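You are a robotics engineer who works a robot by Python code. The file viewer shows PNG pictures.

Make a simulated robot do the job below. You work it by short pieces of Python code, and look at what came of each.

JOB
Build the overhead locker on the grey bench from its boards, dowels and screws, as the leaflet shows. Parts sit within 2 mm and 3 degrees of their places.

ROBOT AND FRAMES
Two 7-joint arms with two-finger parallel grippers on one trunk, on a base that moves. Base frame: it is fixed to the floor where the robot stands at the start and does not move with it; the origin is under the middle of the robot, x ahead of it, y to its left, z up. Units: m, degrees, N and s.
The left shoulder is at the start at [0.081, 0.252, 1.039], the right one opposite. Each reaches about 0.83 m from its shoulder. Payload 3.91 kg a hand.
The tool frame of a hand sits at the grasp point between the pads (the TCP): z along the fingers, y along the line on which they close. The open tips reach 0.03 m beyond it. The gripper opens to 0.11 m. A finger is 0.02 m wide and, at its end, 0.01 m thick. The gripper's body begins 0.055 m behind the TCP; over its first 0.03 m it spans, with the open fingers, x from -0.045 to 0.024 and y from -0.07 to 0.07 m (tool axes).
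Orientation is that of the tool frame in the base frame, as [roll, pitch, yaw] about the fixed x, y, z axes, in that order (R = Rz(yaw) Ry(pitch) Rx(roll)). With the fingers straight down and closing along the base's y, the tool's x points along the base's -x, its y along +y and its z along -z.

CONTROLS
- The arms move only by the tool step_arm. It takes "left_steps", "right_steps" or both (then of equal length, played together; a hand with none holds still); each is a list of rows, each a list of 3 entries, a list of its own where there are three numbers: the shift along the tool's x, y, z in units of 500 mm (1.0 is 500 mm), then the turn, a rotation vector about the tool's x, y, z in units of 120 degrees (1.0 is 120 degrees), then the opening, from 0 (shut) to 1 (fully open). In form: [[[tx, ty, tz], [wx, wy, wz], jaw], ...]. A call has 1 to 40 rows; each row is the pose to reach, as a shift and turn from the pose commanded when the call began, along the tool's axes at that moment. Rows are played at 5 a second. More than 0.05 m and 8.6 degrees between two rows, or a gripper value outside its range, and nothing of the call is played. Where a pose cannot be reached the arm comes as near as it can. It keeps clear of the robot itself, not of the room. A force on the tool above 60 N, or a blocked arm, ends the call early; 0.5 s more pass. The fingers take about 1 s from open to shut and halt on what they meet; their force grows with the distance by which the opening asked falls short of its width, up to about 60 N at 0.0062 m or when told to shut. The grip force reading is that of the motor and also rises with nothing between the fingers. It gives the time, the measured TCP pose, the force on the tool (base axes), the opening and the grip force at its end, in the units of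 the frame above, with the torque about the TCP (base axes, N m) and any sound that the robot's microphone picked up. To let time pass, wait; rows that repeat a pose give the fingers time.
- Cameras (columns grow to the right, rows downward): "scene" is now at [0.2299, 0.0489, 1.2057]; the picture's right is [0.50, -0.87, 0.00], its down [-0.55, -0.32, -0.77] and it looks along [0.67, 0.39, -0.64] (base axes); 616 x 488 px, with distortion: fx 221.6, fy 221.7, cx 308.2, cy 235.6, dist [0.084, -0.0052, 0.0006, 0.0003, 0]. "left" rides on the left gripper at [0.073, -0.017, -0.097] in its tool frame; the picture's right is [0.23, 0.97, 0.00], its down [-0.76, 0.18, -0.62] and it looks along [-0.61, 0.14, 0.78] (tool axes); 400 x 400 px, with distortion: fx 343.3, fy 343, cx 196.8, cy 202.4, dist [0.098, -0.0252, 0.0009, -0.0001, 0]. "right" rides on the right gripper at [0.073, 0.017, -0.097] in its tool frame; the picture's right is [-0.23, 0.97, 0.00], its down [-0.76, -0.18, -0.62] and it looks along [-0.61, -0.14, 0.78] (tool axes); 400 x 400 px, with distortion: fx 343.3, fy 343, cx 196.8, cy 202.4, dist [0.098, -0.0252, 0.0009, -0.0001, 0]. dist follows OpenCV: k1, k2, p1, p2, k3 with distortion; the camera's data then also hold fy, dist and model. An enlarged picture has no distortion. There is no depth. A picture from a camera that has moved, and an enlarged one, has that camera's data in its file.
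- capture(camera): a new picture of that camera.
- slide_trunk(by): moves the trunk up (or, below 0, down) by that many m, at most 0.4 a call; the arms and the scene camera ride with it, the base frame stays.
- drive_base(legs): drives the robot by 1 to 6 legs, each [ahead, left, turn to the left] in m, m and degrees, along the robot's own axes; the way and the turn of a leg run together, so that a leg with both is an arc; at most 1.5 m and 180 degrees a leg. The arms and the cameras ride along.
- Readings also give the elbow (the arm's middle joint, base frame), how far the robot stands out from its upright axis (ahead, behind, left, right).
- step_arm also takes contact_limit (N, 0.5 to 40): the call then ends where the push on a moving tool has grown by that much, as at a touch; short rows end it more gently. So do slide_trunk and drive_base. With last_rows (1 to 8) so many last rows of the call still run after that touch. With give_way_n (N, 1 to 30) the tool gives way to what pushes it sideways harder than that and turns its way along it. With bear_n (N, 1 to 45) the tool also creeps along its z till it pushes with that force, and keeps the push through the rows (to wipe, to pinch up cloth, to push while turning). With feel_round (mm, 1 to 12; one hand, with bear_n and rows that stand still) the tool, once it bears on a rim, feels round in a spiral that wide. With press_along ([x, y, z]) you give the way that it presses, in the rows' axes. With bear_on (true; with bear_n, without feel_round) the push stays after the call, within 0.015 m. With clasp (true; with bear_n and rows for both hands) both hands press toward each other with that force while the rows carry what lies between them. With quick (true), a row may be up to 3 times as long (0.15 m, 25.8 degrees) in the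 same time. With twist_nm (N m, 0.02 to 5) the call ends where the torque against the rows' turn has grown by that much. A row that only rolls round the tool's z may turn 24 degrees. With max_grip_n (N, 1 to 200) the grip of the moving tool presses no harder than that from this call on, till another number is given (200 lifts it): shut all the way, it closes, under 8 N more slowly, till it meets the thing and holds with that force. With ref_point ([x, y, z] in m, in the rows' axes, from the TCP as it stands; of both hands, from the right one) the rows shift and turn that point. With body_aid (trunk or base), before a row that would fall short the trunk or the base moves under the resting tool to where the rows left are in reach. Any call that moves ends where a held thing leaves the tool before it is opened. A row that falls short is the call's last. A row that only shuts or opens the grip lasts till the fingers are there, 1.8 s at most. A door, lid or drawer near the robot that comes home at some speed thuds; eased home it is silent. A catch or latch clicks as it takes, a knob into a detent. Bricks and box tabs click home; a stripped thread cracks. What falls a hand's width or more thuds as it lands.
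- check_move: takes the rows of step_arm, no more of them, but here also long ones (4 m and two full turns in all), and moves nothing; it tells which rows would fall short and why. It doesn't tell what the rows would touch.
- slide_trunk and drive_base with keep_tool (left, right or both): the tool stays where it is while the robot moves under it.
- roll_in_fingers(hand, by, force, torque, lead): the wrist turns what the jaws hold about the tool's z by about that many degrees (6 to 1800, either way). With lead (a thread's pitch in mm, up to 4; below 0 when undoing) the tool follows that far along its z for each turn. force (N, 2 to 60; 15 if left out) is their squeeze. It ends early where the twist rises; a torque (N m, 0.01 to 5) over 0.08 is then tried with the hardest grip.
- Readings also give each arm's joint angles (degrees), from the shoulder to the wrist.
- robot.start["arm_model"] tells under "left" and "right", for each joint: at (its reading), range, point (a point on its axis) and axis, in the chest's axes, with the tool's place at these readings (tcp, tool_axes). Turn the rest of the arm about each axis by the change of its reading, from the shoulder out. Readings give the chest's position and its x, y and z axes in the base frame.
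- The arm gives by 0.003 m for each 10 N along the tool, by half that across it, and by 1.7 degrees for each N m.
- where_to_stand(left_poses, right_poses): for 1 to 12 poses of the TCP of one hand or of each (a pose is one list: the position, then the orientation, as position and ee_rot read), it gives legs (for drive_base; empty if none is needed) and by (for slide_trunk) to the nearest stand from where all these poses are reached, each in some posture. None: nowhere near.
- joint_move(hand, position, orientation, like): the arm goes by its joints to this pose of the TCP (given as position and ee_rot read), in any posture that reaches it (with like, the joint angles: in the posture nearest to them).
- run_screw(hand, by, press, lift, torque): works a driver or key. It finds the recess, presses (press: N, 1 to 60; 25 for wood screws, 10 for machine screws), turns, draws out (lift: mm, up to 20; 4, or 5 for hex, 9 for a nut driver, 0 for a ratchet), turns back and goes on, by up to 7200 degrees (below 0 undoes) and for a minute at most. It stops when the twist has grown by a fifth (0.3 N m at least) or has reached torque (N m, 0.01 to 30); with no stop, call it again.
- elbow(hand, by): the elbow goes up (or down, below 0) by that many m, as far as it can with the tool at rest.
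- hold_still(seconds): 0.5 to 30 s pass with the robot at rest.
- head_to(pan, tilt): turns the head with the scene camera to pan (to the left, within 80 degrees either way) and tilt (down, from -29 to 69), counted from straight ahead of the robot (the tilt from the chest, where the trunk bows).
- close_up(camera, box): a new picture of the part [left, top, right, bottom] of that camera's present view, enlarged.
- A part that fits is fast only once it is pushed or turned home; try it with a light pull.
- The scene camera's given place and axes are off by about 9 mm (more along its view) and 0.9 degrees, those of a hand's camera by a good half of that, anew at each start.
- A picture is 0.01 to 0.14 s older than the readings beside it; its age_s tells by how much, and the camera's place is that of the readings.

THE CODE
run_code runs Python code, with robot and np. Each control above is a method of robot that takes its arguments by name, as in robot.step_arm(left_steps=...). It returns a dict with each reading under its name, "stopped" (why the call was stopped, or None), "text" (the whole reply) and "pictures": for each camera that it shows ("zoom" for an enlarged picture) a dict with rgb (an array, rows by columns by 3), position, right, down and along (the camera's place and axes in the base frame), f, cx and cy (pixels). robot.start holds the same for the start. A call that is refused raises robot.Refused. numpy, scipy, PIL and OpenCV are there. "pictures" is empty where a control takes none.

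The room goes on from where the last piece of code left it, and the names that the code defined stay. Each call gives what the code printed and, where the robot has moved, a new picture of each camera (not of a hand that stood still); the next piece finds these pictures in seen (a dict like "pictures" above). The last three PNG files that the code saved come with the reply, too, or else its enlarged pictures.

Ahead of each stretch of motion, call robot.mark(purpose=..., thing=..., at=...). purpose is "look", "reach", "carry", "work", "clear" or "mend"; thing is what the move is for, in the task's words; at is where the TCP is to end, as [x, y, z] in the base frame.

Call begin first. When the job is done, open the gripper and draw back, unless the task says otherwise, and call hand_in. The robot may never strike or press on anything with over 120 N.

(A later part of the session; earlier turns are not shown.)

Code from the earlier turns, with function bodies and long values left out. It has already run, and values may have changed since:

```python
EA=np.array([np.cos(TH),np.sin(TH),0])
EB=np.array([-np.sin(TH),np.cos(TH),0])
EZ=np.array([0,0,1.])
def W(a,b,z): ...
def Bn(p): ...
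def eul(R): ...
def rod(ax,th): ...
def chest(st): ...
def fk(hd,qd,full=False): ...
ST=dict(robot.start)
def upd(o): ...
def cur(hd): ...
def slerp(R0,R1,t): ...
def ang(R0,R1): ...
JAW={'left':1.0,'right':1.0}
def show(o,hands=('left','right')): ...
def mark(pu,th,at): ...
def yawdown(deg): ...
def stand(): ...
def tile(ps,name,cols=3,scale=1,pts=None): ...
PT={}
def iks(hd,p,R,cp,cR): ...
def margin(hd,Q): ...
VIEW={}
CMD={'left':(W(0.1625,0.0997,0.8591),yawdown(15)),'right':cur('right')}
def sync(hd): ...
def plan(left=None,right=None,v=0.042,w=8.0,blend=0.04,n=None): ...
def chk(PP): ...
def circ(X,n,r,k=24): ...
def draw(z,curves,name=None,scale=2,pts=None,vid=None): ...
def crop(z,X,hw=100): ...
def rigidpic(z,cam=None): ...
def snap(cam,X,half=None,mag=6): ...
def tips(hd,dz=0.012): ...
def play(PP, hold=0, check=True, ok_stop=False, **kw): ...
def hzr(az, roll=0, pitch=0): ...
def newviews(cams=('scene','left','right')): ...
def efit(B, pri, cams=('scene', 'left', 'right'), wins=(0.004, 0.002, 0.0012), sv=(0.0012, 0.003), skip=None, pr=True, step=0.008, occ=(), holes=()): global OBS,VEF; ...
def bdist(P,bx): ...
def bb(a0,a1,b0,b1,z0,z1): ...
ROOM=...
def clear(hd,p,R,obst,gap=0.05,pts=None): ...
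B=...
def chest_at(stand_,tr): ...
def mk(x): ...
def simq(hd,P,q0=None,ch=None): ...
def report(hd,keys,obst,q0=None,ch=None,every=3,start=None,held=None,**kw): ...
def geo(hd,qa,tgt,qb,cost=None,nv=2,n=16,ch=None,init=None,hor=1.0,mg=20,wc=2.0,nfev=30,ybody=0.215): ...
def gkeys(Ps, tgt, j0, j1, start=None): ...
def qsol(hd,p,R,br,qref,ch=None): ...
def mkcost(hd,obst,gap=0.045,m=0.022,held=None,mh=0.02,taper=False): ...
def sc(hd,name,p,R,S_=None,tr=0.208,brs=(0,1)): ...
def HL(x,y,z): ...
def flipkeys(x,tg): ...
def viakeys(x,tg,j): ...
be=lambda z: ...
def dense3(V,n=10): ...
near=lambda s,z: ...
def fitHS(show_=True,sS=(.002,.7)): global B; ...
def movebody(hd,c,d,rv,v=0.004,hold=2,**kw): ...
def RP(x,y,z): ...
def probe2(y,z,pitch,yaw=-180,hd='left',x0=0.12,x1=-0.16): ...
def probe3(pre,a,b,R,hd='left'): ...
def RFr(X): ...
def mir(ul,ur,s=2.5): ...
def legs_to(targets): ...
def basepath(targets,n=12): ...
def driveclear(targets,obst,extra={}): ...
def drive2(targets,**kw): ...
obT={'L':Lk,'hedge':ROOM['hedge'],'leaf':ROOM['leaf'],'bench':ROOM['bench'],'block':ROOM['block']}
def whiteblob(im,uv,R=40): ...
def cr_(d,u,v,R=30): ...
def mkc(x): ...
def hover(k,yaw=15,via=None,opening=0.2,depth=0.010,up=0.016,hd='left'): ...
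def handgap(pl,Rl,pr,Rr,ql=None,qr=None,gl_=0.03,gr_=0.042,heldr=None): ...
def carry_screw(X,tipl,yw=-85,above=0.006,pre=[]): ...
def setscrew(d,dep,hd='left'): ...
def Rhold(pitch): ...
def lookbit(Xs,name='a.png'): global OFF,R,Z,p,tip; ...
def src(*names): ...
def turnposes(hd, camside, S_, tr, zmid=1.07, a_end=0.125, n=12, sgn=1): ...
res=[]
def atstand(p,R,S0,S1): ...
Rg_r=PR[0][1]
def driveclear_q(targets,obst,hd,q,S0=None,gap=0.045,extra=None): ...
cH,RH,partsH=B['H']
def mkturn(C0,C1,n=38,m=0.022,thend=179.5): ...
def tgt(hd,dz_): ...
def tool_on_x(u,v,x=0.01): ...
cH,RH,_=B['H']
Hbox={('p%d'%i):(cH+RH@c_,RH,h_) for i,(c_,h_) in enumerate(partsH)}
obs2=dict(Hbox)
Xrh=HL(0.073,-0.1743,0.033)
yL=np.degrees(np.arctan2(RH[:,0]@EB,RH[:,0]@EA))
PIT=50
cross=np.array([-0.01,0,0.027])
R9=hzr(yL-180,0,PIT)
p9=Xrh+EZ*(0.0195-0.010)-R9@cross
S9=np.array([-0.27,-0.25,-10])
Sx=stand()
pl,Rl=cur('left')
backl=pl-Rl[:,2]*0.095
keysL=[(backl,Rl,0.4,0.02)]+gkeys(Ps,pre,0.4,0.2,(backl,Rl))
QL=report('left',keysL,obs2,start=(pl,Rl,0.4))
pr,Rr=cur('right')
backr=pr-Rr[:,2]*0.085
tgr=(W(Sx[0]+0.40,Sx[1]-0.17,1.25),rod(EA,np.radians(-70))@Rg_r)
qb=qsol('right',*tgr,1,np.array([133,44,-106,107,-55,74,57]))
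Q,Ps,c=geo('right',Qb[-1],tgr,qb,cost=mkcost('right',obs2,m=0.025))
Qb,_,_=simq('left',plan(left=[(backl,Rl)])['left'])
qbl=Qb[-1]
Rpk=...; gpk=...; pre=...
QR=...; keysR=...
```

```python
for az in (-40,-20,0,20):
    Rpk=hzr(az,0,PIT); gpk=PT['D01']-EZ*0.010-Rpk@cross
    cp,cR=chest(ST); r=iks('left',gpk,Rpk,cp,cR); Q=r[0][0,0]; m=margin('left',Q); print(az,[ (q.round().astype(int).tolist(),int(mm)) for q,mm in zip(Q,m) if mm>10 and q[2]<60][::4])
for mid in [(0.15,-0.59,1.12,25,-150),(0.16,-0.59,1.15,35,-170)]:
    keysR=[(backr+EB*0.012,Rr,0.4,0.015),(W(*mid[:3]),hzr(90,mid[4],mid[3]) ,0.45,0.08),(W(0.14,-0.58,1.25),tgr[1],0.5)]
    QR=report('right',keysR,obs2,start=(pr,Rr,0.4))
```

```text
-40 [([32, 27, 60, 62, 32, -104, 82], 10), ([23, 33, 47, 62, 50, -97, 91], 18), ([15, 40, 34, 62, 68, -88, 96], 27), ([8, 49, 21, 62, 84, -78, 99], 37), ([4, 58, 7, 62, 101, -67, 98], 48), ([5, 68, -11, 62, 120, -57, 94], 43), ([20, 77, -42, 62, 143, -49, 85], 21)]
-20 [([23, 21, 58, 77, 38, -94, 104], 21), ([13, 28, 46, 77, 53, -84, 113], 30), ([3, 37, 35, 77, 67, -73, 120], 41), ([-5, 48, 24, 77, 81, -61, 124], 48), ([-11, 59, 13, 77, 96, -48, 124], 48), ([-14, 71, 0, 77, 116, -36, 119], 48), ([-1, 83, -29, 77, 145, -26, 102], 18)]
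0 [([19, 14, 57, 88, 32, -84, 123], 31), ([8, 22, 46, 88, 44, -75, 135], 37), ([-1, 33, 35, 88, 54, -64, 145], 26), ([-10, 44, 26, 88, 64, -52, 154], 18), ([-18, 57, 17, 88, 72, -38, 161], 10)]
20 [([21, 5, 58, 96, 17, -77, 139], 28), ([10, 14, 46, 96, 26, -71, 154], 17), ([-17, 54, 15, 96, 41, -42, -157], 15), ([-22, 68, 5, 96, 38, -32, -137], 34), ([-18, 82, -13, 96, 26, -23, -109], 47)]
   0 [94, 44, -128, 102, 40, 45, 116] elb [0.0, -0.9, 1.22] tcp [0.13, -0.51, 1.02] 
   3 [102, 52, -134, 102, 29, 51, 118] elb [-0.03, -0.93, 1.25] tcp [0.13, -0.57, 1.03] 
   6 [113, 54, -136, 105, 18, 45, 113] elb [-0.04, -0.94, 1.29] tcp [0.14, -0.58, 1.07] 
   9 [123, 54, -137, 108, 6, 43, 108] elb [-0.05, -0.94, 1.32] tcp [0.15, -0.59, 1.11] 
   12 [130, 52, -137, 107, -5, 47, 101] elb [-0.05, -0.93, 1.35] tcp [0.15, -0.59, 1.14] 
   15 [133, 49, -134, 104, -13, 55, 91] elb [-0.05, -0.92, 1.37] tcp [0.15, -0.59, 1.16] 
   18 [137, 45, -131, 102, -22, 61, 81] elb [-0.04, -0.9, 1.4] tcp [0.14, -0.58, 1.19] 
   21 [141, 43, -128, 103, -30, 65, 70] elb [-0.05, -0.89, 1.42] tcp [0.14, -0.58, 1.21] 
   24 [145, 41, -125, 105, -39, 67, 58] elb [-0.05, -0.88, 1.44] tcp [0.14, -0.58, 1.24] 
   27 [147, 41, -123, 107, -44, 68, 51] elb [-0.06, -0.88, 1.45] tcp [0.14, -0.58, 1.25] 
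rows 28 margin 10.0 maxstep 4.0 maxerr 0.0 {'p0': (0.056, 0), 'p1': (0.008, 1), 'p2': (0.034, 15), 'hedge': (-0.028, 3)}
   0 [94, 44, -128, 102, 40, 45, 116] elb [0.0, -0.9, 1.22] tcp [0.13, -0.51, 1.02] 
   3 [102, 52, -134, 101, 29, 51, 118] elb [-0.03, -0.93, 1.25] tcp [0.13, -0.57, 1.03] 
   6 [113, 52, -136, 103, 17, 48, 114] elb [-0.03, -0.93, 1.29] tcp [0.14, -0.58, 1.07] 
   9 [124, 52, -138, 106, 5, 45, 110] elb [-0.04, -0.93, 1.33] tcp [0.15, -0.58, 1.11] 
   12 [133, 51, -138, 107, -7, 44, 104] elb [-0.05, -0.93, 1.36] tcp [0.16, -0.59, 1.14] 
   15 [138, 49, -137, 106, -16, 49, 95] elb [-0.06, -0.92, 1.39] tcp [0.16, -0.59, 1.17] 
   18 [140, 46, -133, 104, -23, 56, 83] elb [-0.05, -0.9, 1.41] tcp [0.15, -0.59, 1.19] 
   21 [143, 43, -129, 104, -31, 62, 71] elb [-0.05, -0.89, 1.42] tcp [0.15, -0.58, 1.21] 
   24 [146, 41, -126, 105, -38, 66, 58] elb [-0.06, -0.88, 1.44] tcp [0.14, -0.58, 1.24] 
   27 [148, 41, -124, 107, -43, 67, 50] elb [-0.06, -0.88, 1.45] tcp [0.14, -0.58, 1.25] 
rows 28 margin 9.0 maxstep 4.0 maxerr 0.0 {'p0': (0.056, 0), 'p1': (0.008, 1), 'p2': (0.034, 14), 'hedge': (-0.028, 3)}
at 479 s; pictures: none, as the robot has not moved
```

```python
best=None
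for az1 in (100,110,118):
  for az2 in (105,120):
    k1=(W(Bn(pr)[0]+0.022*(az1-90)/20,-0.566,1.022),hzr(az1,-95,4),0.4,0.015)
    keysR=[k1,(W(0.18,-0.585,1.12),hzr(az2,-150,28),0.45,0.08),(W(0.15,-0.56,1.25),tgr[1],0.5)]
    old=CMD['right'],JAW['right']; CMD['right']=(pr,Rr); JAW['right']=0.4; P=plan(right=keysR)['right']; CMD['right'],JAW['right']=old
    Q,E,pts=simq('right',P); cl_={k:round(min(clear('right',x[0],x[1],{k:obs2[k]},0.044,pt)[k] for x,pt in zip(P,pts)),3) for k in('p0','p1','p2')}
    eb=min(Bn(x[3])[1] for x in pts); print(az1,az2,'m',margin('right',Q).min().round(),E.max().round(3),'elb b',round(eb,3),cl_)
    if (az1,az2)==(110,120): keysRb=keysR
Rpk=hzr(-30,0,PIT); gpk=PT['D01']-EZ*0.010-Rpk@cross; pre=(gpk+EZ*0.07,Rpk)
for qref in ([20,80,-45,70,140,-40,90],[60,75,-85,70,150,-50,80]):
    qb=qsol('left',pre[0],pre[1],0,np.array(qref)); print(qb.round())
    Q,Ps,c=geo('left',qbl,pre,qb,cost=mkcost('left',obs2,m=0.025),nfev=45); print(c)
    keysL=[(backl,Rl,0.4,0.02)]+gkeys(Ps,pre,0.4,0.2,(backl,Rl)); QL=report('left',keysL,obs2,start=(pl,Rl,0.4)); res.append(keysL)
```

```text
100 105 m 11.0 0.0 elb b -0.897 {'p0': np.float64(0.058), 'p1': np.float64(0.006), 'p2': np.float64(0.017)}
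100 120 m 11.0 0.0 elb b -0.896 {'p0': np.float64(0.058), 'p1': np.float64(0.006), 'p2': np.float64(0.016)}
110 105 m 10.0 0.0 elb b -0.89 {'p0': np.float64(0.055), 'p1': np.float64(0.006), 'p2': np.float64(0.017)}
110 120 m 10.0 0.0 elb b -0.89 {'p0': np.float64(0.055), 'p1': np.float64(0.006), 'p2': np.float64(0.016)}
118 105 m 10.0 0.0 elb b -0.889 {'p0': np.float64(0.053), 'p1': np.float64(0.006), 'p2': np.float64(0.017)}
118 120 m 10.0 0.0 elb b -0.889 {'p0': np.float64(0.054), 'p1': np.float64(0.006), 'p2': np.float64(0.016)}
[-28.  78.  17.  79. 124. -45. 111.]
0.552294320908099
   0 [94, 33, -128, 99, 47, 44, 113] elb [0.02, -0.01, 1.22] tcp [0.13, -0.41, 1.02] 
   3 [97, 42, -134, 97, 42, 49, 113] elb [-0.0, 0.03, 1.23] tcp [0.14, -0.33, 1.0] 
   6 [86, 41, -122, 92, 52, 29, 90] elb [-0.01, 0.03, 1.18] tcp [0.2, -0.33, 0.94] 
   9 [67, 45, -99, 92, 74, 15, 69] elb [-0.05, 0.04, 1.12] tcp [0.23, -0.31, 0.91] 
   12 [59, 50, -90, 96, 91, 18, 70] elb [-0.08, 0.06, 1.11] tcp [0.24, -0.27, 0.92] 
   15 [55, 58, -87, 100, 98, 23, 85] elb [-0.12, 0.09, 1.12] tcp [0.23, -0.19, 0.93] 
   18 [52, 71, -85, 102, 98, 25, 109] elb [-0.17, 0.13, 1.16] tcp [0.21, -0.08, 0.94] 
   21 [53, 83, -87, 100, 79, 19, 149] elb [-0.22, 0.15, 1.21] tcp [0.17, 0.04, 0.93] 
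   24 [70, 36, -39, 91, 25, -66, 160] elb [-0.01, 0.01, 1.14] tcp [0.12, 0.14, 0.92] err 84
   27 [-34, 89, 0, 95, 83, -4, 164] elb [-0.25, 0.15, 1.23] tcp [0.09, 0.19, 0.93] err 156
rows 28 margin 0.0 maxstep 136.0 maxerr 276.7 {'p0': (0.026, 0), 'p1': (0.008, 1), 'p2': (0.026, 6), 'block': (0.054, 24)}
[-24.  75.  17.  79. 119. -48. 113.]
0.5249170006102017
   0 [94, 33, -128, 99, 47, 44, 113] elb [0.02, -0.01, 1.22] tcp [0.13, -0.41, 1.02] 
   3 [97, 42, -133, 98, 42, 48, 113] elb [-0.0, 0.03, 1.23] tcp [0.15, -0.33, 1.01] 
   6 [87, 43, -120, 95, 55, 26, 90] elb [-0.01, 0.03, 1.19] tcp [0.21, -0.33, 0.96] 
   9 [65, 48, -93, 97, 81, 11, 66] elb [-0.06, 0.05, 1.12] tcp [0.24, -0.29, 0.94] 
   12 [57, 57, -86, 102, 94, 19, 70] elb [-0.11, 0.09, 1.12] tcp [0.23, -0.22, 0.95] 
   15 [52, 70, -84, 106, 99, 27, 86] elb [-0.17, 0.13, 1.16] tcp [0.21, -0.1, 0.96] 
   18 [50, 84, -84, 105, 98, 24, 110] elb [-0.22, 0.15, 1.21] tcp [0.18, 0.02, 0.96] 
   21 [-24, 92, -10, 99, 67, 11, 162] elb [-0.24, 0.15, 1.24] tcp [0.14, 0.11, 0.93] err 11
   24 [-2, 47, 32, 84, 80, -73, 116] elb [-0.28, 0.07, 1.04] tcp [0.1, 0.18, 0.92] err 1
   26 [-1, 50, 31, 79, 82, -77, 119] elb [-0.27, 0.08, 1.05] tcp [0.09, 0.19, 0.93] 
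rows 27 margin 0.0 maxstep 126.0 maxerr 499.8 {'p0': (0.026, 0), 'p1': (0.008, 1), 'p2': (0.027, 5), 'block': (0.055, 23)}
at 479 s; pictures: none, as the robot has not moved
```

```python
PIT=40; cross=np.array([0.01,0,0.027]); R9=hzr(yL-180,180,PIT); p9=Xrh+EZ*(0.0195-0.0105)-R9@cross
print({k:round(float(v),3) for k,v in clear('left',p9,R9,obs2,0.014).items()})
for az in (-45,-25):
    Rpk=hzr(az,180,PIT); gpk=PT['D01']-EZ*0.0105-Rpk@cross
    keysL=[(backl,Rl,0.4,0.03),(W(0.125,-0.06,1.0),slerp(Rl,Rpk,0.6),0.3,0.1),(gpk+EZ*0.06-Rpk[:,2]*0.02,Rpk,0.2,0.03),(gpk+EZ*0.022,Rpk,0.2)]
    print(az); QL=report('left',keysL,obs2,start=(pl,Rl,0.4))
    # on to step 9 from the stand S9
    ch9=chest_at(S9,0.208); st=atstand(W(0.14,-0.16,0.93),hzr(-70,180,PIT),Sx,Sx)
    Q1=report('left',[(gpk+EZ*0.06,Rpk,0,0.03),atstand(p9+EZ*0.06+EB*0.07,R9,S9,Sx)+(0,)],obs2,q0=QL[-1],start=(gpk,Rpk,0))
    Q2=report('left',[(p9+EZ*0.027,R9,0,0.01),(p9,R9,0)],obs2,q0=Q1[-1],ch=ch9,start=(p9+EZ*0.06+EB*0.07,R9,0))
```

```text
{'p0': 0.002, 'p1': 0.121, 'p2': 0.087, 'p3': 0.009, 'hedge': 0.576, 'bench': 0.025, 'block': 0.251, 'leaf': 0.261}
-45
   0 [94, 33, -128, 99, 47, 44, 113] elb [0.02, -0.01, 1.22] tcp [0.13, -0.41, 1.02] 
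   3 [102, 45, -138, 99, 37, 52, 117] elb [-0.01, 0.04, 1.25] tcp [0.13, -0.3, 1.02] 
   6 [114, 60, -146, 101, 15, 48, 116] elb [-0.08, 0.1, 1.28] tcp [0.13, -0.19, 1.01] 
   9 [121, 76, -147, 98, -12, 48, 116] elb [-0.17, 0.14, 1.27] tcp [0.12, -0.06, 1.0] 
   12 [123, 87, -147, 87, -22, 52, 101] elb [-0.22, 0.15, 1.25] tcp [0.1, 0.06, 0.97] 
   15 [112, 86, -147, 68, -7, 56, 70] elb [-0.22, 0.15, 1.24] tcp [0.08, 0.18, 0.93] 
   18 [89, 74, -144, 53, 21, 60, 50] elb [-0.16, 0.14, 1.21] tcp [0.09, 0.2, 0.88] 
rows 19 margin 0.0 maxstep 17.0 maxerr 0.0 {'p0': (0.026, 0), 'p1': (0.008, 1), 'p2': (0.056, 0), 'block': (0.011, 18)}
   0 [84, 72, -143, 50, 24, 61, 48] elb [-0.16, 0.13, 1.2] tcp [0.09, 0.2, 0.86] 
   3 [110, 85, -147, 77, -4, 47, 63] elb [-0.22, 0.15, 1.24] tcp [0.09, 0.13, 0.91] 
   6 [111, 84, -147, 98, -13, 31, 69] elb [-0.21, 0.15, 1.24] tcp [0.09, 0.01, 0.91] 
   9 [105, 73, -143, 110, -9, 16, 67] elb [-0.15, 0.14, 1.24] tcp [0.09, -0.12, 0.9] 
   12 [97, 57, -136, 116, -6, 2, 68] elb [-0.07, 0.09, 1.23] tcp [0.09, -0.24, 0.9] 
   15 [93, 37, -131, 113, -2, -6, 71] elb [0.01, 0.01, 1.21] tcp [0.09, -0.37, 0.89] 
   17 [93, 31, -130, 111, 0, -7, 72] elb [0.03, -0.02, 1.21] tcp [0.09, -0.4, 0.89] 
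rows 18 margin 0.0 maxstep 15.0 maxerr 0.0 {'p0': (-0.017, 17), 'p1': (0.045, 17), 'bench': (0.058, 0), 'block': (-0.003, 0)}
   0 [92, 29, -130, 109, 0, -7, 72] elb [0.1, 0.09, 1.2] tcp [0.09, -0.3, 0.88] 
   3 [82, 19, -126, 94, -1, -6, 73] elb [0.1, 0.03, 1.15] tcp [0.09, -0.36, 0.83] 
rows 4 margin 17.0 maxstep 7.0 maxerr 0.0 {'p0': (0.001, 2), 'p3': (0.009, 3), 'bench': (0.025, 3)}
-25
   0 [94, 33, -128, 99, 47, 44, 113] elb [0.02, -0.01, 1.22] tcp [0.13, -0.41, 1.02] 
   3 [102, 45, -138, 100, 37, 51, 118] elb [-0.02, 0.05, 1.25] tcp [0.13, -0.3, 1.02] 
   6 [115, 62, -145, 105, 13, 40, 122] elb [-0.1, 0.11, 1.28] tcp [0.13, -0.19, 1.01] 
   9 [125, 81, -147, 106, -23, 36, 134] elb [-0.2, 0.15, 1.26] tcp [0.12, -0.07, 1.0] 
   12 [129, 97, -146, 99, -43, 39, 129] elb [-0.28, 0.15, 1.22] tcp [0.1, 0.05, 0.97] 
   15 [127, 102, -147, 85, -34, 37, 101] elb [-0.3, 0.15, 1.21] tcp [0.08, 0.17, 0.93] 
   18 [100, 84, -147, 73, 23, 35, 54] elb [-0.22, 0.15, 1.23] tcp [0.08, 0.19, 0.88] 
rows 19 margin 0.0 maxstep 32.0 maxerr 0.0 {'p0': (0.026, 0), 'p1': (0.008, 1), 'p2': (0.056, 0), 'block': (0.011, 18)}
   0 [95, 82, -146, 71, 30, 37, 49] elb [-0.2, 0.15, 1.23] tcp [0.08, 0.19, 0.86] 
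   3 [110, 95, -142, 90, -13, 27, 78] elb [-0.27, 0.15, 1.23] tcp [0.08, 0.13, 0.91] 
   6 [108, 90, -143, 106, -17, 17, 79] elb [-0.24, 0.15, 1.24] tcp [0.09, 0.0, 0.91] 
   9 [100, 77, -138, 115, -10, 5, 71] elb [-0.17, 0.14, 1.24] tcp [0.09, -0.12, 0.9] 
   12 [94, 59, -133, 118, -8, -4, 72] elb [-0.08, 0.1, 1.22] tcp [0.09, -0.24, 0.9] 
   15 [93, 37, -131, 113, -5, -7, 75] elb [0.01, 0.01, 1.21] tcp [0.09, -0.37, 0.89] 
   17 [93, 31, -131, 111, -3, -7, 75] elb [0.03, -0.02, 1.21] tcp [0.09, -0.4, 0.89] 
rows 18 margin 0.0 maxstep 24.0 maxerr 0.0 {'p0': (-0.017, 17), 'p1': (0.045, 17), 'bench': (0.058, 0), 'block': (-0.003, 0)}
   0 [92, 29, -130, 109, -3, -7, 76] elb [0.1, 0.08, 1.2] tcp [0.09, -0.3, 0.88] 
   3 [83, 19, -126, 94, -4, -6, 76] elb [0.1, 0.02, 1.15] tcp [0.09, -0.36, 0.83] 
rows 4 margin 17.0 maxstep 7.0 maxerr 0.0 {'p0': (0.001, 2), 'p3': (0.009, 3), 'bench': (0.025, 3)}
at 479 s; pictures: none, as the robot has not moved
```

```python
def jsim(hd,qa,qb,obst,ch=None,gap=0.04,held=None,n=11):
    cp,cR=ch or chest(ST); best={}; tc=[]
    for t in np.linspace(0,1,n):
        q=np.array(qa)*(1-t)+np.array(qb)*t; p_,R_,pts,_=fk(hd,q,True); p_=cp+cR@p_; R_=cR@R_; tc.append(Bn(p_).round(2).tolist()+[round(float(np.degrees(np.arcsin(-R_[2,2]))))])
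        c=clear(hd,p_,R_,obst,gap,cp+pts@cR.T)
        if held is not None: c.update({'held-'+k:bdist(p_+held@R_.T,bx).min() for k,bx in obst.items()})
        for k,v in c.items(): best[k]=min(best.get(k,9),round(float(v),3))
    print(tc,{k:v for k,v in best.items() if v<0.07})
for roll,PIT_,cr_ in((0,50,np.array([-0.01,0,0.027])),(180,40,np.array([0.01,0,0.027]))):
    Rpk=hzr(-25,roll,PIT_); gpk=PT['D01']-EZ*0.0105-Rpk@cr_; pre=(gpk+EZ*0.06,Rpk); cp,cR=chest(ST); r=iks('left',*pre,cp,cR)
    for br in (0,1):
        Q=r[0][0,br]; m=margin('left',Q); C=[q for q,mm in zip(Q,m) if mm>22 and q[2]<40]
        if not C: continue
        q=min(C,key=lambda q:np.abs(q-qbl).sum()); print(roll,br,q.round(),np.abs(q-qbl).sum().round()); jsim('left',qbl,q,obs2)
```

```text
0 0 [  4.  41.  38.  82.  70. -82. 121.] 453.0
[[0.13, -0.33, 1.02, 0], [0.18, -0.36, 1.03, -1], [0.24, -0.37, 1.05, -2], [0.29, -0.35, 1.07, -1], [0.33, -0.3, 1.07, 3], [0.36, -0.22, 1.05, 10], [0.36, -0.13, 1.03, 18], [0.33, -0.04, 0.99, 28], [0.27, 0.05, 0.95, 37], [0.19, 0.13, 0.93, 45], [0.09, 0.19, 0.92, 50]] {'p0': 0.056, 'p1': -0.001, 'p2': 0.006, 'block': 0.048, 'leaf': 0.0}
0 1 [-18.  66.  21.  82. -77.  52. -57.] 607.0
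[[0.13, -0.33, 1.02, 0], [0.12, -0.34, 1.02, -5], [0.12, -0.34, 1.02, -8], [0.13, -0.32, 1.01, -8], [0.14, -0.29, 1.0, -5], [0.15, -0.24, 0.97, 0], [0.16, -0.17, 0.95, 8], [0.15, -0.09, 0.92, 18], [0.14, 0.0, 0.9, 29], [0.12, 0.1, 0.9, 40], [0.09, 0.19, 0.92, 50]] {'p0': 0.029, 'p1': 0.018, 'p2': 0.056, 'block': 0.023}
180 0 [ -2.  42.  38.  79.  84. -73. -65.] 647.0
[[0.13, -0.33, 1.02, 0], [0.18, -0.36, 1.03, -2], [0.24, -0.37, 1.05, -4], [0.29, -0.34, 1.06, -2], [0.33, -0.29, 1.05, 2], [0.35, -0.21, 1.03, 9], [0.35, -0.13, 1.0, 17], [0.31, -0.04, 0.96, 25], [0.26, 0.05, 0.93, 32], [0.18, 0.13, 0.91, 37], [0.08, 0.19, 0.91, 40]] {'p0': 0.058, 'p1': 0.003, 'p2': 0.004, 'block': 0.045, 'leaf': 0.021}
180 1 [-16.  58.  25.  79. -72.  54. 112.] 431.0
[[0.13, -0.33, 1.02, 0], [0.12, -0.35, 1.03, -6], [0.13, -0.35, 1.03, -9], [0.14, -0.34, 1.03, -11], [0.15, -0.3, 1.02, -9], [0.17, -0.25, 1.0, -5], [0.18, -0.19, 0.97, 1], [0.18, -0.11, 0.94, 9], [0.16, -0.01, 0.92, 19], [0.13, 0.09, 0.91, 30], [0.08, 0.19, 0.91, 40]] {'p0': 0.045, 'p1': 0.007, 'p2': 0.049, 'block': 0.027}
at 479 s; pictures: none, as the robot has not moved
```

```python
PIT=50; cross=np.array([-0.01,0,0.027]); R9=hzr(yL-180,0,PIT); p9=Xrh+EZ*(0.0195-0.010)-R9@cross
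backl=pl-Rl[:,2]*0.135; Qb,_,_=simq('left',plan(left=[(backl,Rl)])['left']); qbl=Qb[-1]; print(qbl.round())
Rpk=hzr(-35,0,PIT); gpk=PT['D01']-EZ*0.010-Rpk@cross; pre=(gpk+EZ*0.075,Rpk); cp,cR=chest(ST); r=iks('left',*pre,cp,cR)
Q=r[0][0,1]; m=margin('left',Q); C=[q for q,mm in zip(Q,m) if mm>22 and q[2]<40]; print([q.round().astype(int).tolist() for q in C])
qpre=min(C,key=lambda q:np.abs(q-qbl).sum()); jsim('left',qbl,qpre,obs2)
Q0=report('left',[(gpk,Rpk,0.2)],obs2,q0=qpre,start=pre+(0.3,),every=5)
mid9=p9+EZ*0.07+EB*0.09
Q1=report('left',[(gpk+EZ*0.06,Rpk,0,0.03),atstand(mid9,R9,S9,Sx)+(0,)],obs2,q0=Q0[-1],start=(gpk,Rpk,0),every=5)
Q2=report('left',[(p9+EZ*0.027,R9,0,0.01),(p9,R9,0)],obs2,q0=Q1[-1],ch=ch9,start=(mid9,R9,0))
```

```text
[ 101.   46. -138.   97.   37.   58.  121.]
[[10, 43, 37, 76, -109, 91, -68], [7, 45, 35, 76, -105, 88, -67], [5, 48, 33, 76, -101, 84, -67], [2, 50, 31, 76, -97, 81, -66], [0, 53, 28, 76, -94, 78, -66], [-2, 56, 26, 76, -90, 75, -66], [-5, 58, 24, 76, -86, 72, -66], [-7, 61, 22, 76, -82, 68, -66], [-9, 64, 20, 76, -78, 65, -67], [-12, 67, 18, 76, -74, 62, -68], [-14, 70, 17, 76, -69, 59, -69], [-17, 72, 15, 76, -65, 56, -70], [-19, 75, 13, 76, -60, 53, -72], [-22, 78, 12, 76, -54, 51, -74], [-25, 81, 11, 76, -49, 48, -77], [-30, 84, 12, 76, -43, 46, -80], [-40, 87, 18, 76, -37, 44, -84]]
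[[0.13, -0.29, 1.02, 0], [0.12, -0.3, 1.02, -4], [0.13, -0.3, 1.02, -6], [0.13, -0.28, 1.01, -6], [0.14, -0.25, 0.99, -3], [0.15, -0.2, 0.97, 2], [0.15, -0.13, 0.95, 10], [0.15, -0.06, 0.93, 19], [0.13, 0.02, 0.92, 29], [0.11, 0.11, 0.92, 40], [0.09, 0.19, 0.93, 50]] {'p0': 0.053, 'p1': 0.06, 'block': 0.04}
   0 [-7, 67, 9, 72, -70, 58, -73] elb [-0.27, 0.13, 1.12] tcp [0.09, 0.19, 0.89] 
   1 [-1, 63, 3, 66, -72, 58, -77] elb [-0.26, 0.12, 1.1] tcp [0.09, 0.19, 0.86] 
rows 2 margin 57.0 maxstep 6.0 maxerr 0.0 {'bench': (0.05, 1), 'block': (-0.011, 1)}
   0 [-2, 64, 4, 67, -71, 58, -76] elb [-0.27, 0.12, 1.11] tcp [0.09, 0.19, 0.86] 
   5 [-19, 70, 10, 100, -77, 48, -58] elb [-0.29, 0.14, 1.15] tcp [0.09, 0.05, 0.91] 
   10 [8, 61, -21, 118, -103, 53, -36] elb [-0.24, 0.11, 1.08] tcp [0.09, -0.15, 0.91] 
   15 [28, 33, -43, 117, -123, 69, -28] elb [-0.15, -0.01, 0.99] tcp [0.08, -0.35, 0.9] 
   17 [30, 29, -46, 115, -125, 71, -28] elb [-0.13, -0.04, 0.98] tcp [0.08, -0.38, 0.9] 
rows 18 margin 35.0 maxstep 9.0 maxerr 0.0 {'p0': (-0.004, 17), 'p1': (-0.01, 17), 'bench': (0.058, 0), 'block': (-0.003, 0)}
   0 [31, 28, -46, 113, -125, 71, -28] elb [-0.06, 0.11, 0.98] tcp [0.09, -0.28, 0.9] 
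   3 [33, 15, -52, 100, -133, 66, -29] elb [-0.06, 0.03, 0.96] tcp [0.09, -0.36, 0.86] 
   5 [32, 14, -53, 95, -133, 63, -31] elb [-0.06, 0.03, 0.96] tcp [0.09, -0.36, 0.83] 
rows 6 margin 31.0 maxstep 6.0 maxerr 0.0 {'p0': (0.001, 3), 'p1': (0.017, 3), 'p3': (0.009, 5), 'bench': (0.025, 5)}
at 479 s; pictures: none, as the robot has not moved
```

```python
backl=pl-Rl[:,2]*0.10; Qb,_,_=simq('left',plan(left=[(backl,Rl)])['left']); qbl=Qb[-1]
Rpk=hzr(-45,0,PIT); gpk=PT['D01']-EZ*0.010-Rpk@cross; pre=(gpk+EZ*0.065,Rpk); r=iks('left',*pre,*ch9)
Q=r[0][0,1]; m=margin('left',Q); C=[q for q,mm in zip(Q,m) if mm>22 and q[2]<48]; print([q.round().astype(int).tolist() for q in C])
qpre=min(C,key=lambda q:np.abs(q-qbl).sum()); jsim('left',qbl,qpre,obs2,ch=ch9)
Q0=report('left',[(gpk,Rpk,0.2)],obs2,q0=qpre,ch=ch9,start=pre+(0.3,),every=5)
Q1=report('left',[(gpk+EZ*0.06,Rpk,0,0.03),(mid9,R9,0,0.05),(p9+EZ*0.027,R9,0,0.01),(p9,R9,0)],obs2,q0=Q0[-1],ch=ch9,start=(gpk,Rpk,0),every=4)
QR=report('right',keysRb,obs2,start=(pr,Rr,0.4),every=0); driveclear_q([S9],obs2,'right',QR[-1])
JAW['left']=JAW['right']=0.4; print(chk(plan(left=[(backl,Rl,0.4)],right=keysRb))); JAW['left']=JAW['right']=0
```

```text
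[[-11, 25, 47, 112, -110, 91, -56], [-15, 28, 45, 112, -108, 87, -55], [-18, 31, 44, 112, -105, 83, -54], [-21, 34, 42, 112, -103, 79, -53], [-24, 37, 41, 112, -101, 75, -52], [-28, 40, 40, 112, -98, 71, -51], [-31, 43, 40, 112, -96, 66, -50], [-35, 46, 39, 112, -93, 62, -50], [-38, 49, 39, 112, -91, 58, -50], [-42, 52, 39, 112, -88, 54, -50]]
[[0.14, -0.22, 1.02, 0], [0.09, -0.25, 1.03, -8], [0.07, -0.26, 1.04, -14], [0.06, -0.26, 1.05, -17], [0.06, -0.24, 1.05, -16], [0.07, -0.21, 1.03, -12], [0.09, -0.17, 1.0, -5], [0.1, -0.1, 0.97, 6], [0.11, -0.02, 0.94, 19], [0.11, 0.08, 0.92, 35], [0.09, 0.19, 0.92, 50]] {'p0': 0.06, 'block': 0.04}
   0 [-36, 48, 34, 108, -92, 55, -53] elb [-0.3, 0.27, 1.09] tcp [0.09, 0.19, 0.89] 
   1 [-33, 47, 28, 104, -92, 53, -57] elb [-0.29, 0.27, 1.08] tcp [0.09, 0.19, 0.86] 
rows 2 margin 30.0 maxstep 5.0 maxerr 0.0 {'bench': (0.05, 1), 'block': (-0.011, 1)}
   0 [-34, 48, 30, 105, -92, 53, -56] elb [-0.3, 0.27, 1.08] tcp [0.09, 0.19, 0.86] 
   4 [-32, 54, 23, 122, -99, 54, -42] elb [-0.27, 0.29, 1.09] tcp [0.09, 0.09, 0.91] 
   8 [-1, 51, -13, 127, -116, 61, -29] elb [-0.18, 0.25, 1.04] tcp [0.09, -0.08, 0.91] 
   12 [23, 29, -37, 118, -126, 74, -30] elb [-0.1, 0.12, 0.97] tcp [0.09, -0.24, 0.9] 
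   16 [29, 12, -48, 96, -135, 67, -34] elb [-0.08, 0.02, 0.95] tcp [0.09, -0.36, 0.84] 
   17 [28, 12, -48, 95, -135, 66, -35] elb [-0.08, 0.02, 0.95] tcp [0.09, -0.36, 0.83] 
rows 18 margin 25.0 maxstep 10.0 maxerr 0.0 {'p0': (0.001, 15), 'p1': (0.019, 15), 'p3': (0.009, 17), 'bench': (0.025, 17), 'block': (-0.003, 0)}
rows 26 margin 10.0 maxstep 10.0 maxerr 0.0 {'p0': (0.055, 0), 'p1': (0.006, 2), 'p2': (0.013, 15), 'hedge': (0.0, 0)}
{'p0': (0.084, [-0.27, -0.25, -10.0]), 'p2': (0.089, [-0.27, -0.39, -1.6])}
every row is in reach
at 479 s; pictures: scene
```

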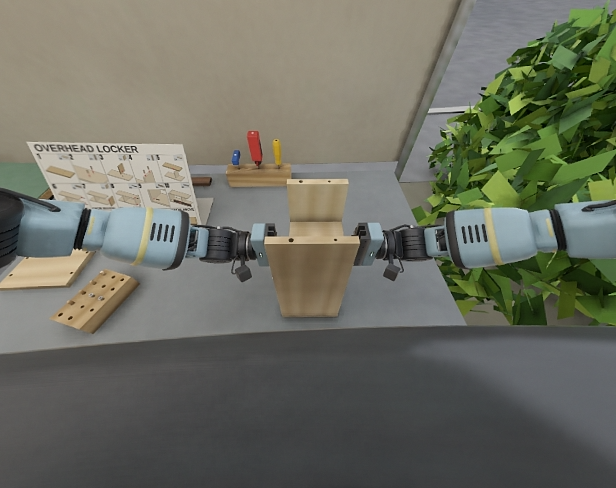

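```python
def padded(**kw):
    v=kw.pop('v',0.042); PP={hd:plan(**{hd:k},v=v)[hd] for hd,k in kw.items()}; N=max(len(P) for P in PP.values())
    return {hd:P+[P[-1]]*(N-len(P)) for hd,P in PP.items()}
keysRb[1]=(W(0.18,-0.60,1.12),)+keysRb[1][1:]
mark('clear','locker',keysRb[-1][0])
o=upd(robot.step_arm(left_steps=[[[0,0,0],[0,0,0],0.4]],right_steps=[[[0,0,0],[0,0,0],0.4]])); JAW['left']=JAW['right']=0.4; show(o); assert not o['stopped']
sync('left'); sync('right')
report('right',keysRb,obs2,every=0)
o=play(padded(left=[(backl+Rl[:,2]*0.03,Rl,0.4),(backl,Rl,0.25)],right=keysRb))
driveclear([S9],obs2)
```

```text
t 480.3 stopped: None
left B [ 0.1288 -0.422   1.0181] rpyB [-90.    0.5 179. ] F [ 0.1 -0.1  0.8] T [ 0.02 -0.    0.  ] gap 0.0438 gf 0.0 q [94.0, 32.2, -127.5, 98.5, 47.6, 42.8, 112.9] elb [ 0.027 -0.017  1.215]
right B [ 0.1266 -0.497   1.0187] rpyB [ 89.9   0.4 179.2] F [ 0.2 -0.  -0.9] T [-0.02 -0.03  0.04] gap 0.0435 gf 0.0 q [93.3, 43.6, -126.9, 102.5, 40.8, 43.6, 115.6] elb [ 0.002 -0.888  1.214]
left joints allow a turn about the tool's z of: [360.0, -70.0]|right joints allow a turn about the tool's z of: [60.0, -360.0]|stops so far: 1, the hardest at 118 N
rows 26 margin 10.0 maxstep 11.0 maxerr 0.0 {'p0': (0.055, 0), 'p1': (0.006, 2), 'p2': (0.023, 16), 'hedge': (-0.001, 0)}
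t 485.9 stopped: None
left B [ 0.1292 -0.3209  1.0166] rpyB [-90.2  -0.8 179.5] F [-0.1  0.5  0.1] T [ 0.04 -0.01  0.  ] gap 0.0278 gf 0.1 q [91.7, 46.8, -124.6, 98.3, 29.7, 49.2, 126.4] elb [-0.025  0.048  1.211]
right B [ 0.1545 -0.5584  1.2471] rpyB [-160.2    0.5    0.1] F [-0.1 -0.8  0.1] T [ 0.01 -0.01 -0.01] gap 0.0548 gf 0.0 q [131.2, 40.7, -103.9, 101.8, -53.7, 76.2, 58.8] elb [-0.022 -0.876  1.395]
left joints allow a turn about the tool's z of: [360.0, -60.0]|right joints allow a turn about the tool's z of: [140.0, -240.0]|stops so far: 1, the hardest at 118 N
 err mm [-1.4  0.7 -1.3] deg [0.21 1.   0.4 ]
 err mm [ 4.5  1.6 -2.9] deg [-0.21  0.94  0.25]
{('left', 'p0'): (0.063, [-0.27, -0.42, 0.27]), ('left', 'p1'): (0.051, [-0.27, -0.42, 0.27]), ('left', 'p2'): (0.082, [-0.27, -0.42, 0.27]), ('right', 'p0'): (0.082, [-0.27, -0.25, -10.0]), ('right', 'p2'): (0.084, [-0.27, -0.37, -2.53]), ('right', 'hedge'): (0.071, [-0.27, -0.42, 0.27])}
at 486 s; pictures: scene, right, left
```

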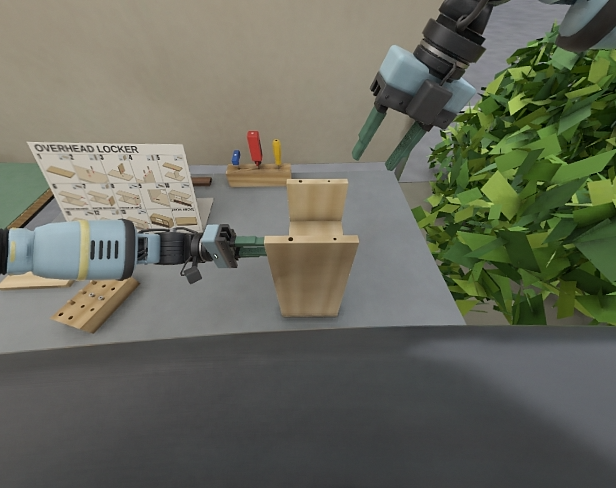

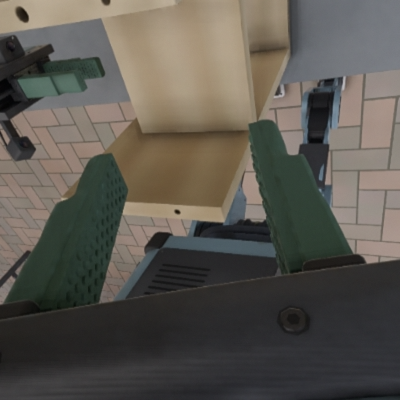

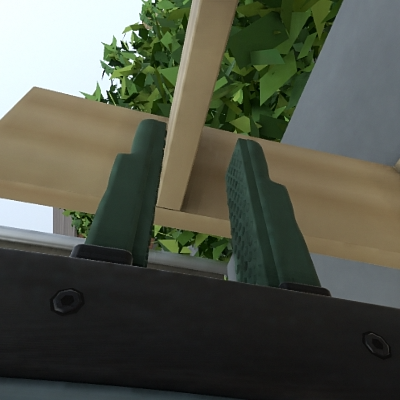

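```python
mark('reach','dowel for the rail',gpk)
o=drive2([S9]); o=upd(robot.head_to(pan=15,tilt=52)); Sx=stand()
newviews(); B.update(efit({'H':B['H']},{'H':([.002,.002,.0005],[.15,.15,.6])},wins=(0.004,0.002,0.001)))
cH,RH,_=B['H']; Xrh=HL(0.073,-0.1743,0.033); print(Bn(Xrh))
z1=snap('scene',Xrh,mag=6); z2=snap('scene',PT['D01'],mag=6)
tile([draw(crop(z1,Xrh,100),[circ(Xrh,EZ,0.004)],None,4),draw(crop(z2,PT['D01'],160),[circ(PT[k],EZ,0.004) for k in('D01','D02','D03','D04')],None,2.5)],'a.png',2)
```

```text
legs [[-0.015, 0.183, -11.2]] None
stand [ -0.2664  -0.2464 -10.4   ] trunk [-0.509, 0.005] chestB [-0.2795 -0.2455  1.2583] pitch 8.3 out [0.521, 0.28, 0.558, 0.518] head [-3.1, 52.0]
H moved [ 0.1 -1.4  0. ] [-0.07  0.06 -0.19] -> [ 0.0518 -0.4444  0.9688] [89.93  0.04 88.81] sd [0.81 0.75 0.42]
n {'scene': 383, 'left': 115, 'right': 59} med res mm 0.14 grow -0.12 {'scene': ([-0.8, -1.1, -0.0], [0.1, -0.11, -0.12]), 'left': ([0.9, 1.8, -0.0], [-0.0, -0.01, 0.1]), 'right': ([-0.1, -0.3, -0.1], [-0.17, 0.17, -0.02])}
[ 0.0865 -0.3723  0.7944]
at 490 s; pictures: scene, right, left, a.png
```

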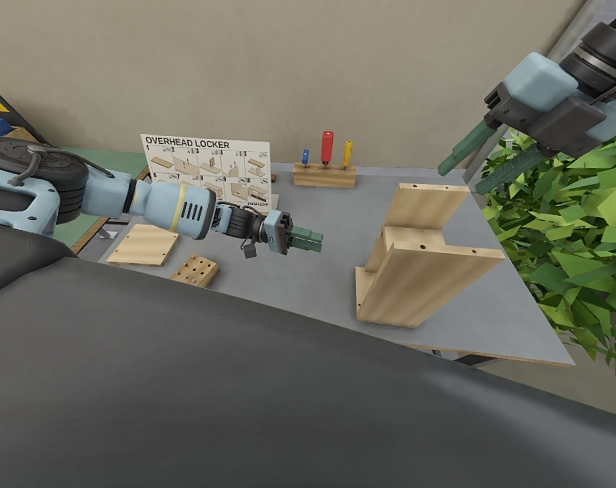

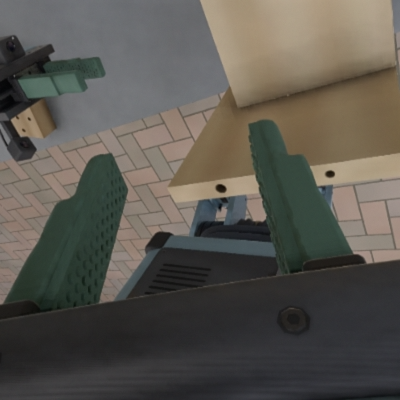

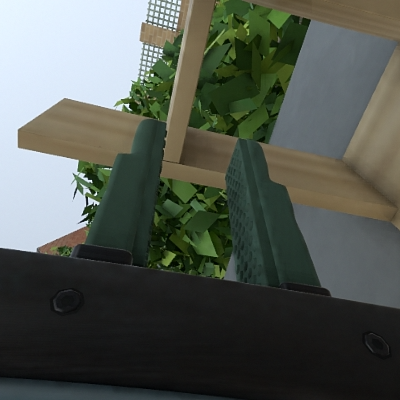

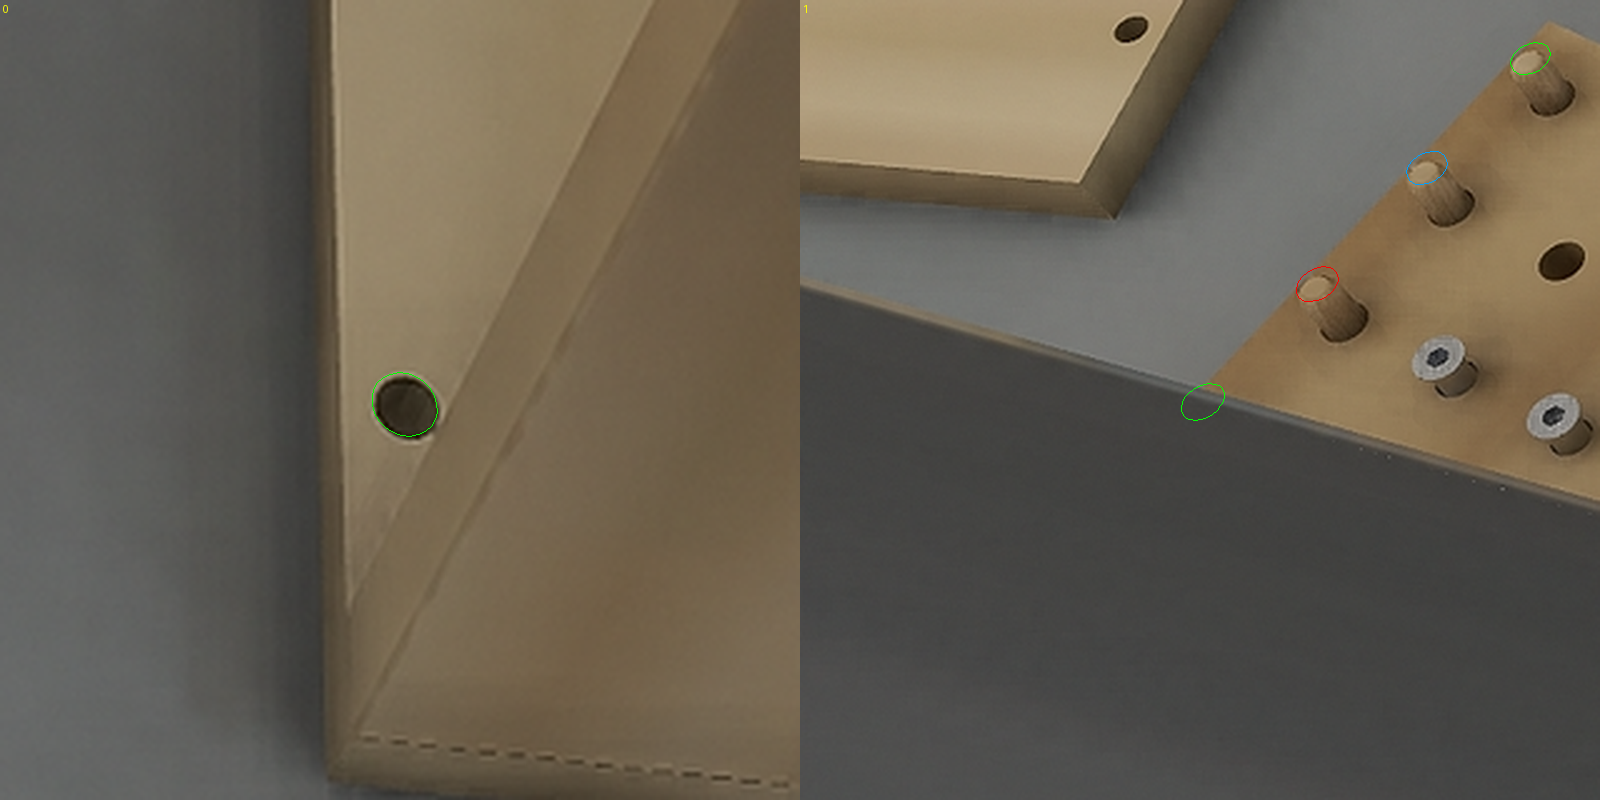

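```python
Hbox={('p%d'%i):(cH+RH@c_,RH,h_) for i,(c_,h_) in enumerate(partsH)}; obs2.update(Hbox)
yL=np.degrees(np.arctan2(RH[:,0]@EB,RH[:,0]@EA)); R9=hzr(yL-180,0,PIT); p9=Xrh+EZ*(0.0195-0.010)-R9@cross; mid9=p9+EZ*0.07+EB*0.09
Rpk=hzr(-45,0,PIT); gpk=PT['D04']-EZ*0.010-Rpk@cross; pre=(gpk+EZ*0.055,Rpk); r=iks('left',*pre,*chest(ST))
Q=r[0][0,1]; m=margin('left',Q); C=[q for q,mm in zip(Q,m) if mm>30 and q[2]<48]; print([q.round().astype(int).tolist() for q in C])
qn=np.array(ST['left_joint angles']); qpre=min(C,key=lambda q:np.abs(q-qn).sum()); print(qpre.round()); jsim('left',qn,qpre,obs2)
Q0=report('left',[(gpk,Rpk,0.2)],obs2,q0=qpre,start=pre+(0.25,),every=5)
Q1=report('left',[(gpk+EZ*0.06,Rpk,0,0.03),(mid9,R9,0,0.05),(p9+EZ*0.027,R9,0,0.01),(p9,R9,0)],obs2,q0=Q0[-1],start=(gpk,Rpk,0),every=6)
print(eul(Rpk),ST['left_ee_rot'],eul(cur('left')[1]))
```

```text
[[-3, 33, 31, 104, -113, 82, -50], [-5, 36, 29, 104, -111, 78, -48], [-7, 39, 28, 104, -108, 75, -47], [-10, 43, 26, 104, -106, 71, -45], [-12, 46, 24, 104, -103, 67, -44], [-14, 50, 23, 104, -101, 63, -43], [-16, 53, 21, 104, -98, 59, -43], [-19, 57, 20, 104, -96, 55, -42], [-21, 60, 18, 104, -93, 51, -42], [-24, 64, 17, 104, -90, 47, -41], [-26, 68, 17, 104, -87, 42, -42], [-29, 71, 16, 104, -84, 38, -42], [-33, 75, 17, 104, -80, 34, -43]]
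[-21.  60.  18. 104. -93.  51. -42.]
[[0.14, -0.22, 1.02, 0], [0.12, -0.23, 1.02, -4], [0.11, -0.23, 1.02, -5], [0.1, -0.22, 1.01, -4], [0.11, -0.2, 1.0, -1], [0.12, -0.17, 0.98, 4], [0.14, -0.13, 0.96, 11], [0.15, -0.07, 0.93, 20], [0.16, -0.0, 0.92, 30], [0.17, 0.08, 0.91, 41], [0.17, 0.16, 0.91, 50]] {'block': 0.029}
   0 [-18, 59, 14, 101, -94, 49, -45] elb [-0.21, 0.29, 1.09] tcp [0.17, 0.16, 0.88] 
   1 [-15, 57, 10, 97, -94, 47, -48] elb [-0.21, 0.28, 1.08] tcp [0.17, 0.16, 0.86] 
rows 2 margin 48.0 maxstep 4.0 maxerr 0.0 {'bench': (0.049, 1), 'block': (-0.012, 1)}
   0 [-16, 57, 11, 98, -94, 48, -47] elb [-0.21, 0.29, 1.08] tcp [0.17, 0.16, 0.86] 
   6 [-2, 58, -9, 120, -108, 54, -30] elb [-0.17, 0.27, 1.07] tcp [0.14, -0.01, 0.91] 
   12 [26, 30, -40, 117, -125, 72, -29] elb [-0.08, 0.13, 0.98] tcp [0.09, -0.25, 0.9] 
   17 [30, 13, -50, 95, -135, 65, -33] elb [-0.07, 0.02, 0.96] tcp [0.09, -0.36, 0.83] 
rows 18 margin 29.0 maxstep 7.0 maxerr 0.0 {'p0': (0.001, 15), 'p1': (0.018, 15), 'p3': (0.01, 17), 'bench': (0.025, 17), 'block': (-0.004, 0)}
[180.  -40.   -8.3] [-90.2, -0.8, -155.1] [ -90.2   -0.8 -155.1]
at 490 s; pictures: none, as the robot has not moved
```

```python
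pre=(gpk+EZ*0.08,Rpk)
mark('reach','dowel for the rail',gpk)
o=upd(robot.joint_move(hand='left',position=[float(x) for x in pre[0]],orientation=[float(x) for x in eul(Rpk)],like=[float(x) for x in qpre])); show(o,('left',)); assert not o['stopped']
CMD['left']=pre; print('err',((cur('left')[0]-pre[0])*1e3).round(1),ang(cur('left')[1],Rpk))
o=play(plan(left=[(gpk+EZ*0.02,Rpk,0.18)],v=0.02),hold=1)
newviews(('left','scene')); X=PT['D04']
zl=rigidpic(snap('left',X,mag=3),'left'); zs=snap('scene',X,mag=6); p,R=cur('left')
cv=[circ(X,EZ,0.003),circ(X-[0,0,.002],EZ,0.004)]+tips('left',0)
tile([draw(zl,cv,None,2),draw(crop(zs,X,100),cv,None,4)],'a.png',2)
```

```text
t 495.2 stopped: None
left B [0.1739 0.1637 0.936 ] rpyB [-179.8  -40.1  -45.2] F [ 0.1 -0.1  0.6] T [0.   0.   0.01] gap 0.0278 gf 0.1 q [-24.1, 62.0, 23.3, 107.2, -92.2, 52.0, -39.1] elb [-0.212  0.301  1.117]
stops so far: 1, the hardest at 118 N
err [-0.9  0.3  0.4] 0.1962739926239835
t 496.9 stopped: None
left B [0.1745 0.163  0.8743] rpyB [-179.8  -40.1  -45.3] F [-0.5 -0.4 -0.2] T [-0.01 -0.01  0.01] gap 0.0195 gf 0.1 q [-17.7, 58.7, 12.1, 99.9, -93.1, 47.3, -45.8] elb [-0.209  0.291  1.09 ]
left joints allow a turn about the tool's z of: [120.0, -220.0]|stops so far: 1, the hardest at 118 N
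 err mm [-0.   0.  -1.3] deg [ 0.04 -0.18 -0.17]
at 497 s; pictures: scene, left, a.png
```

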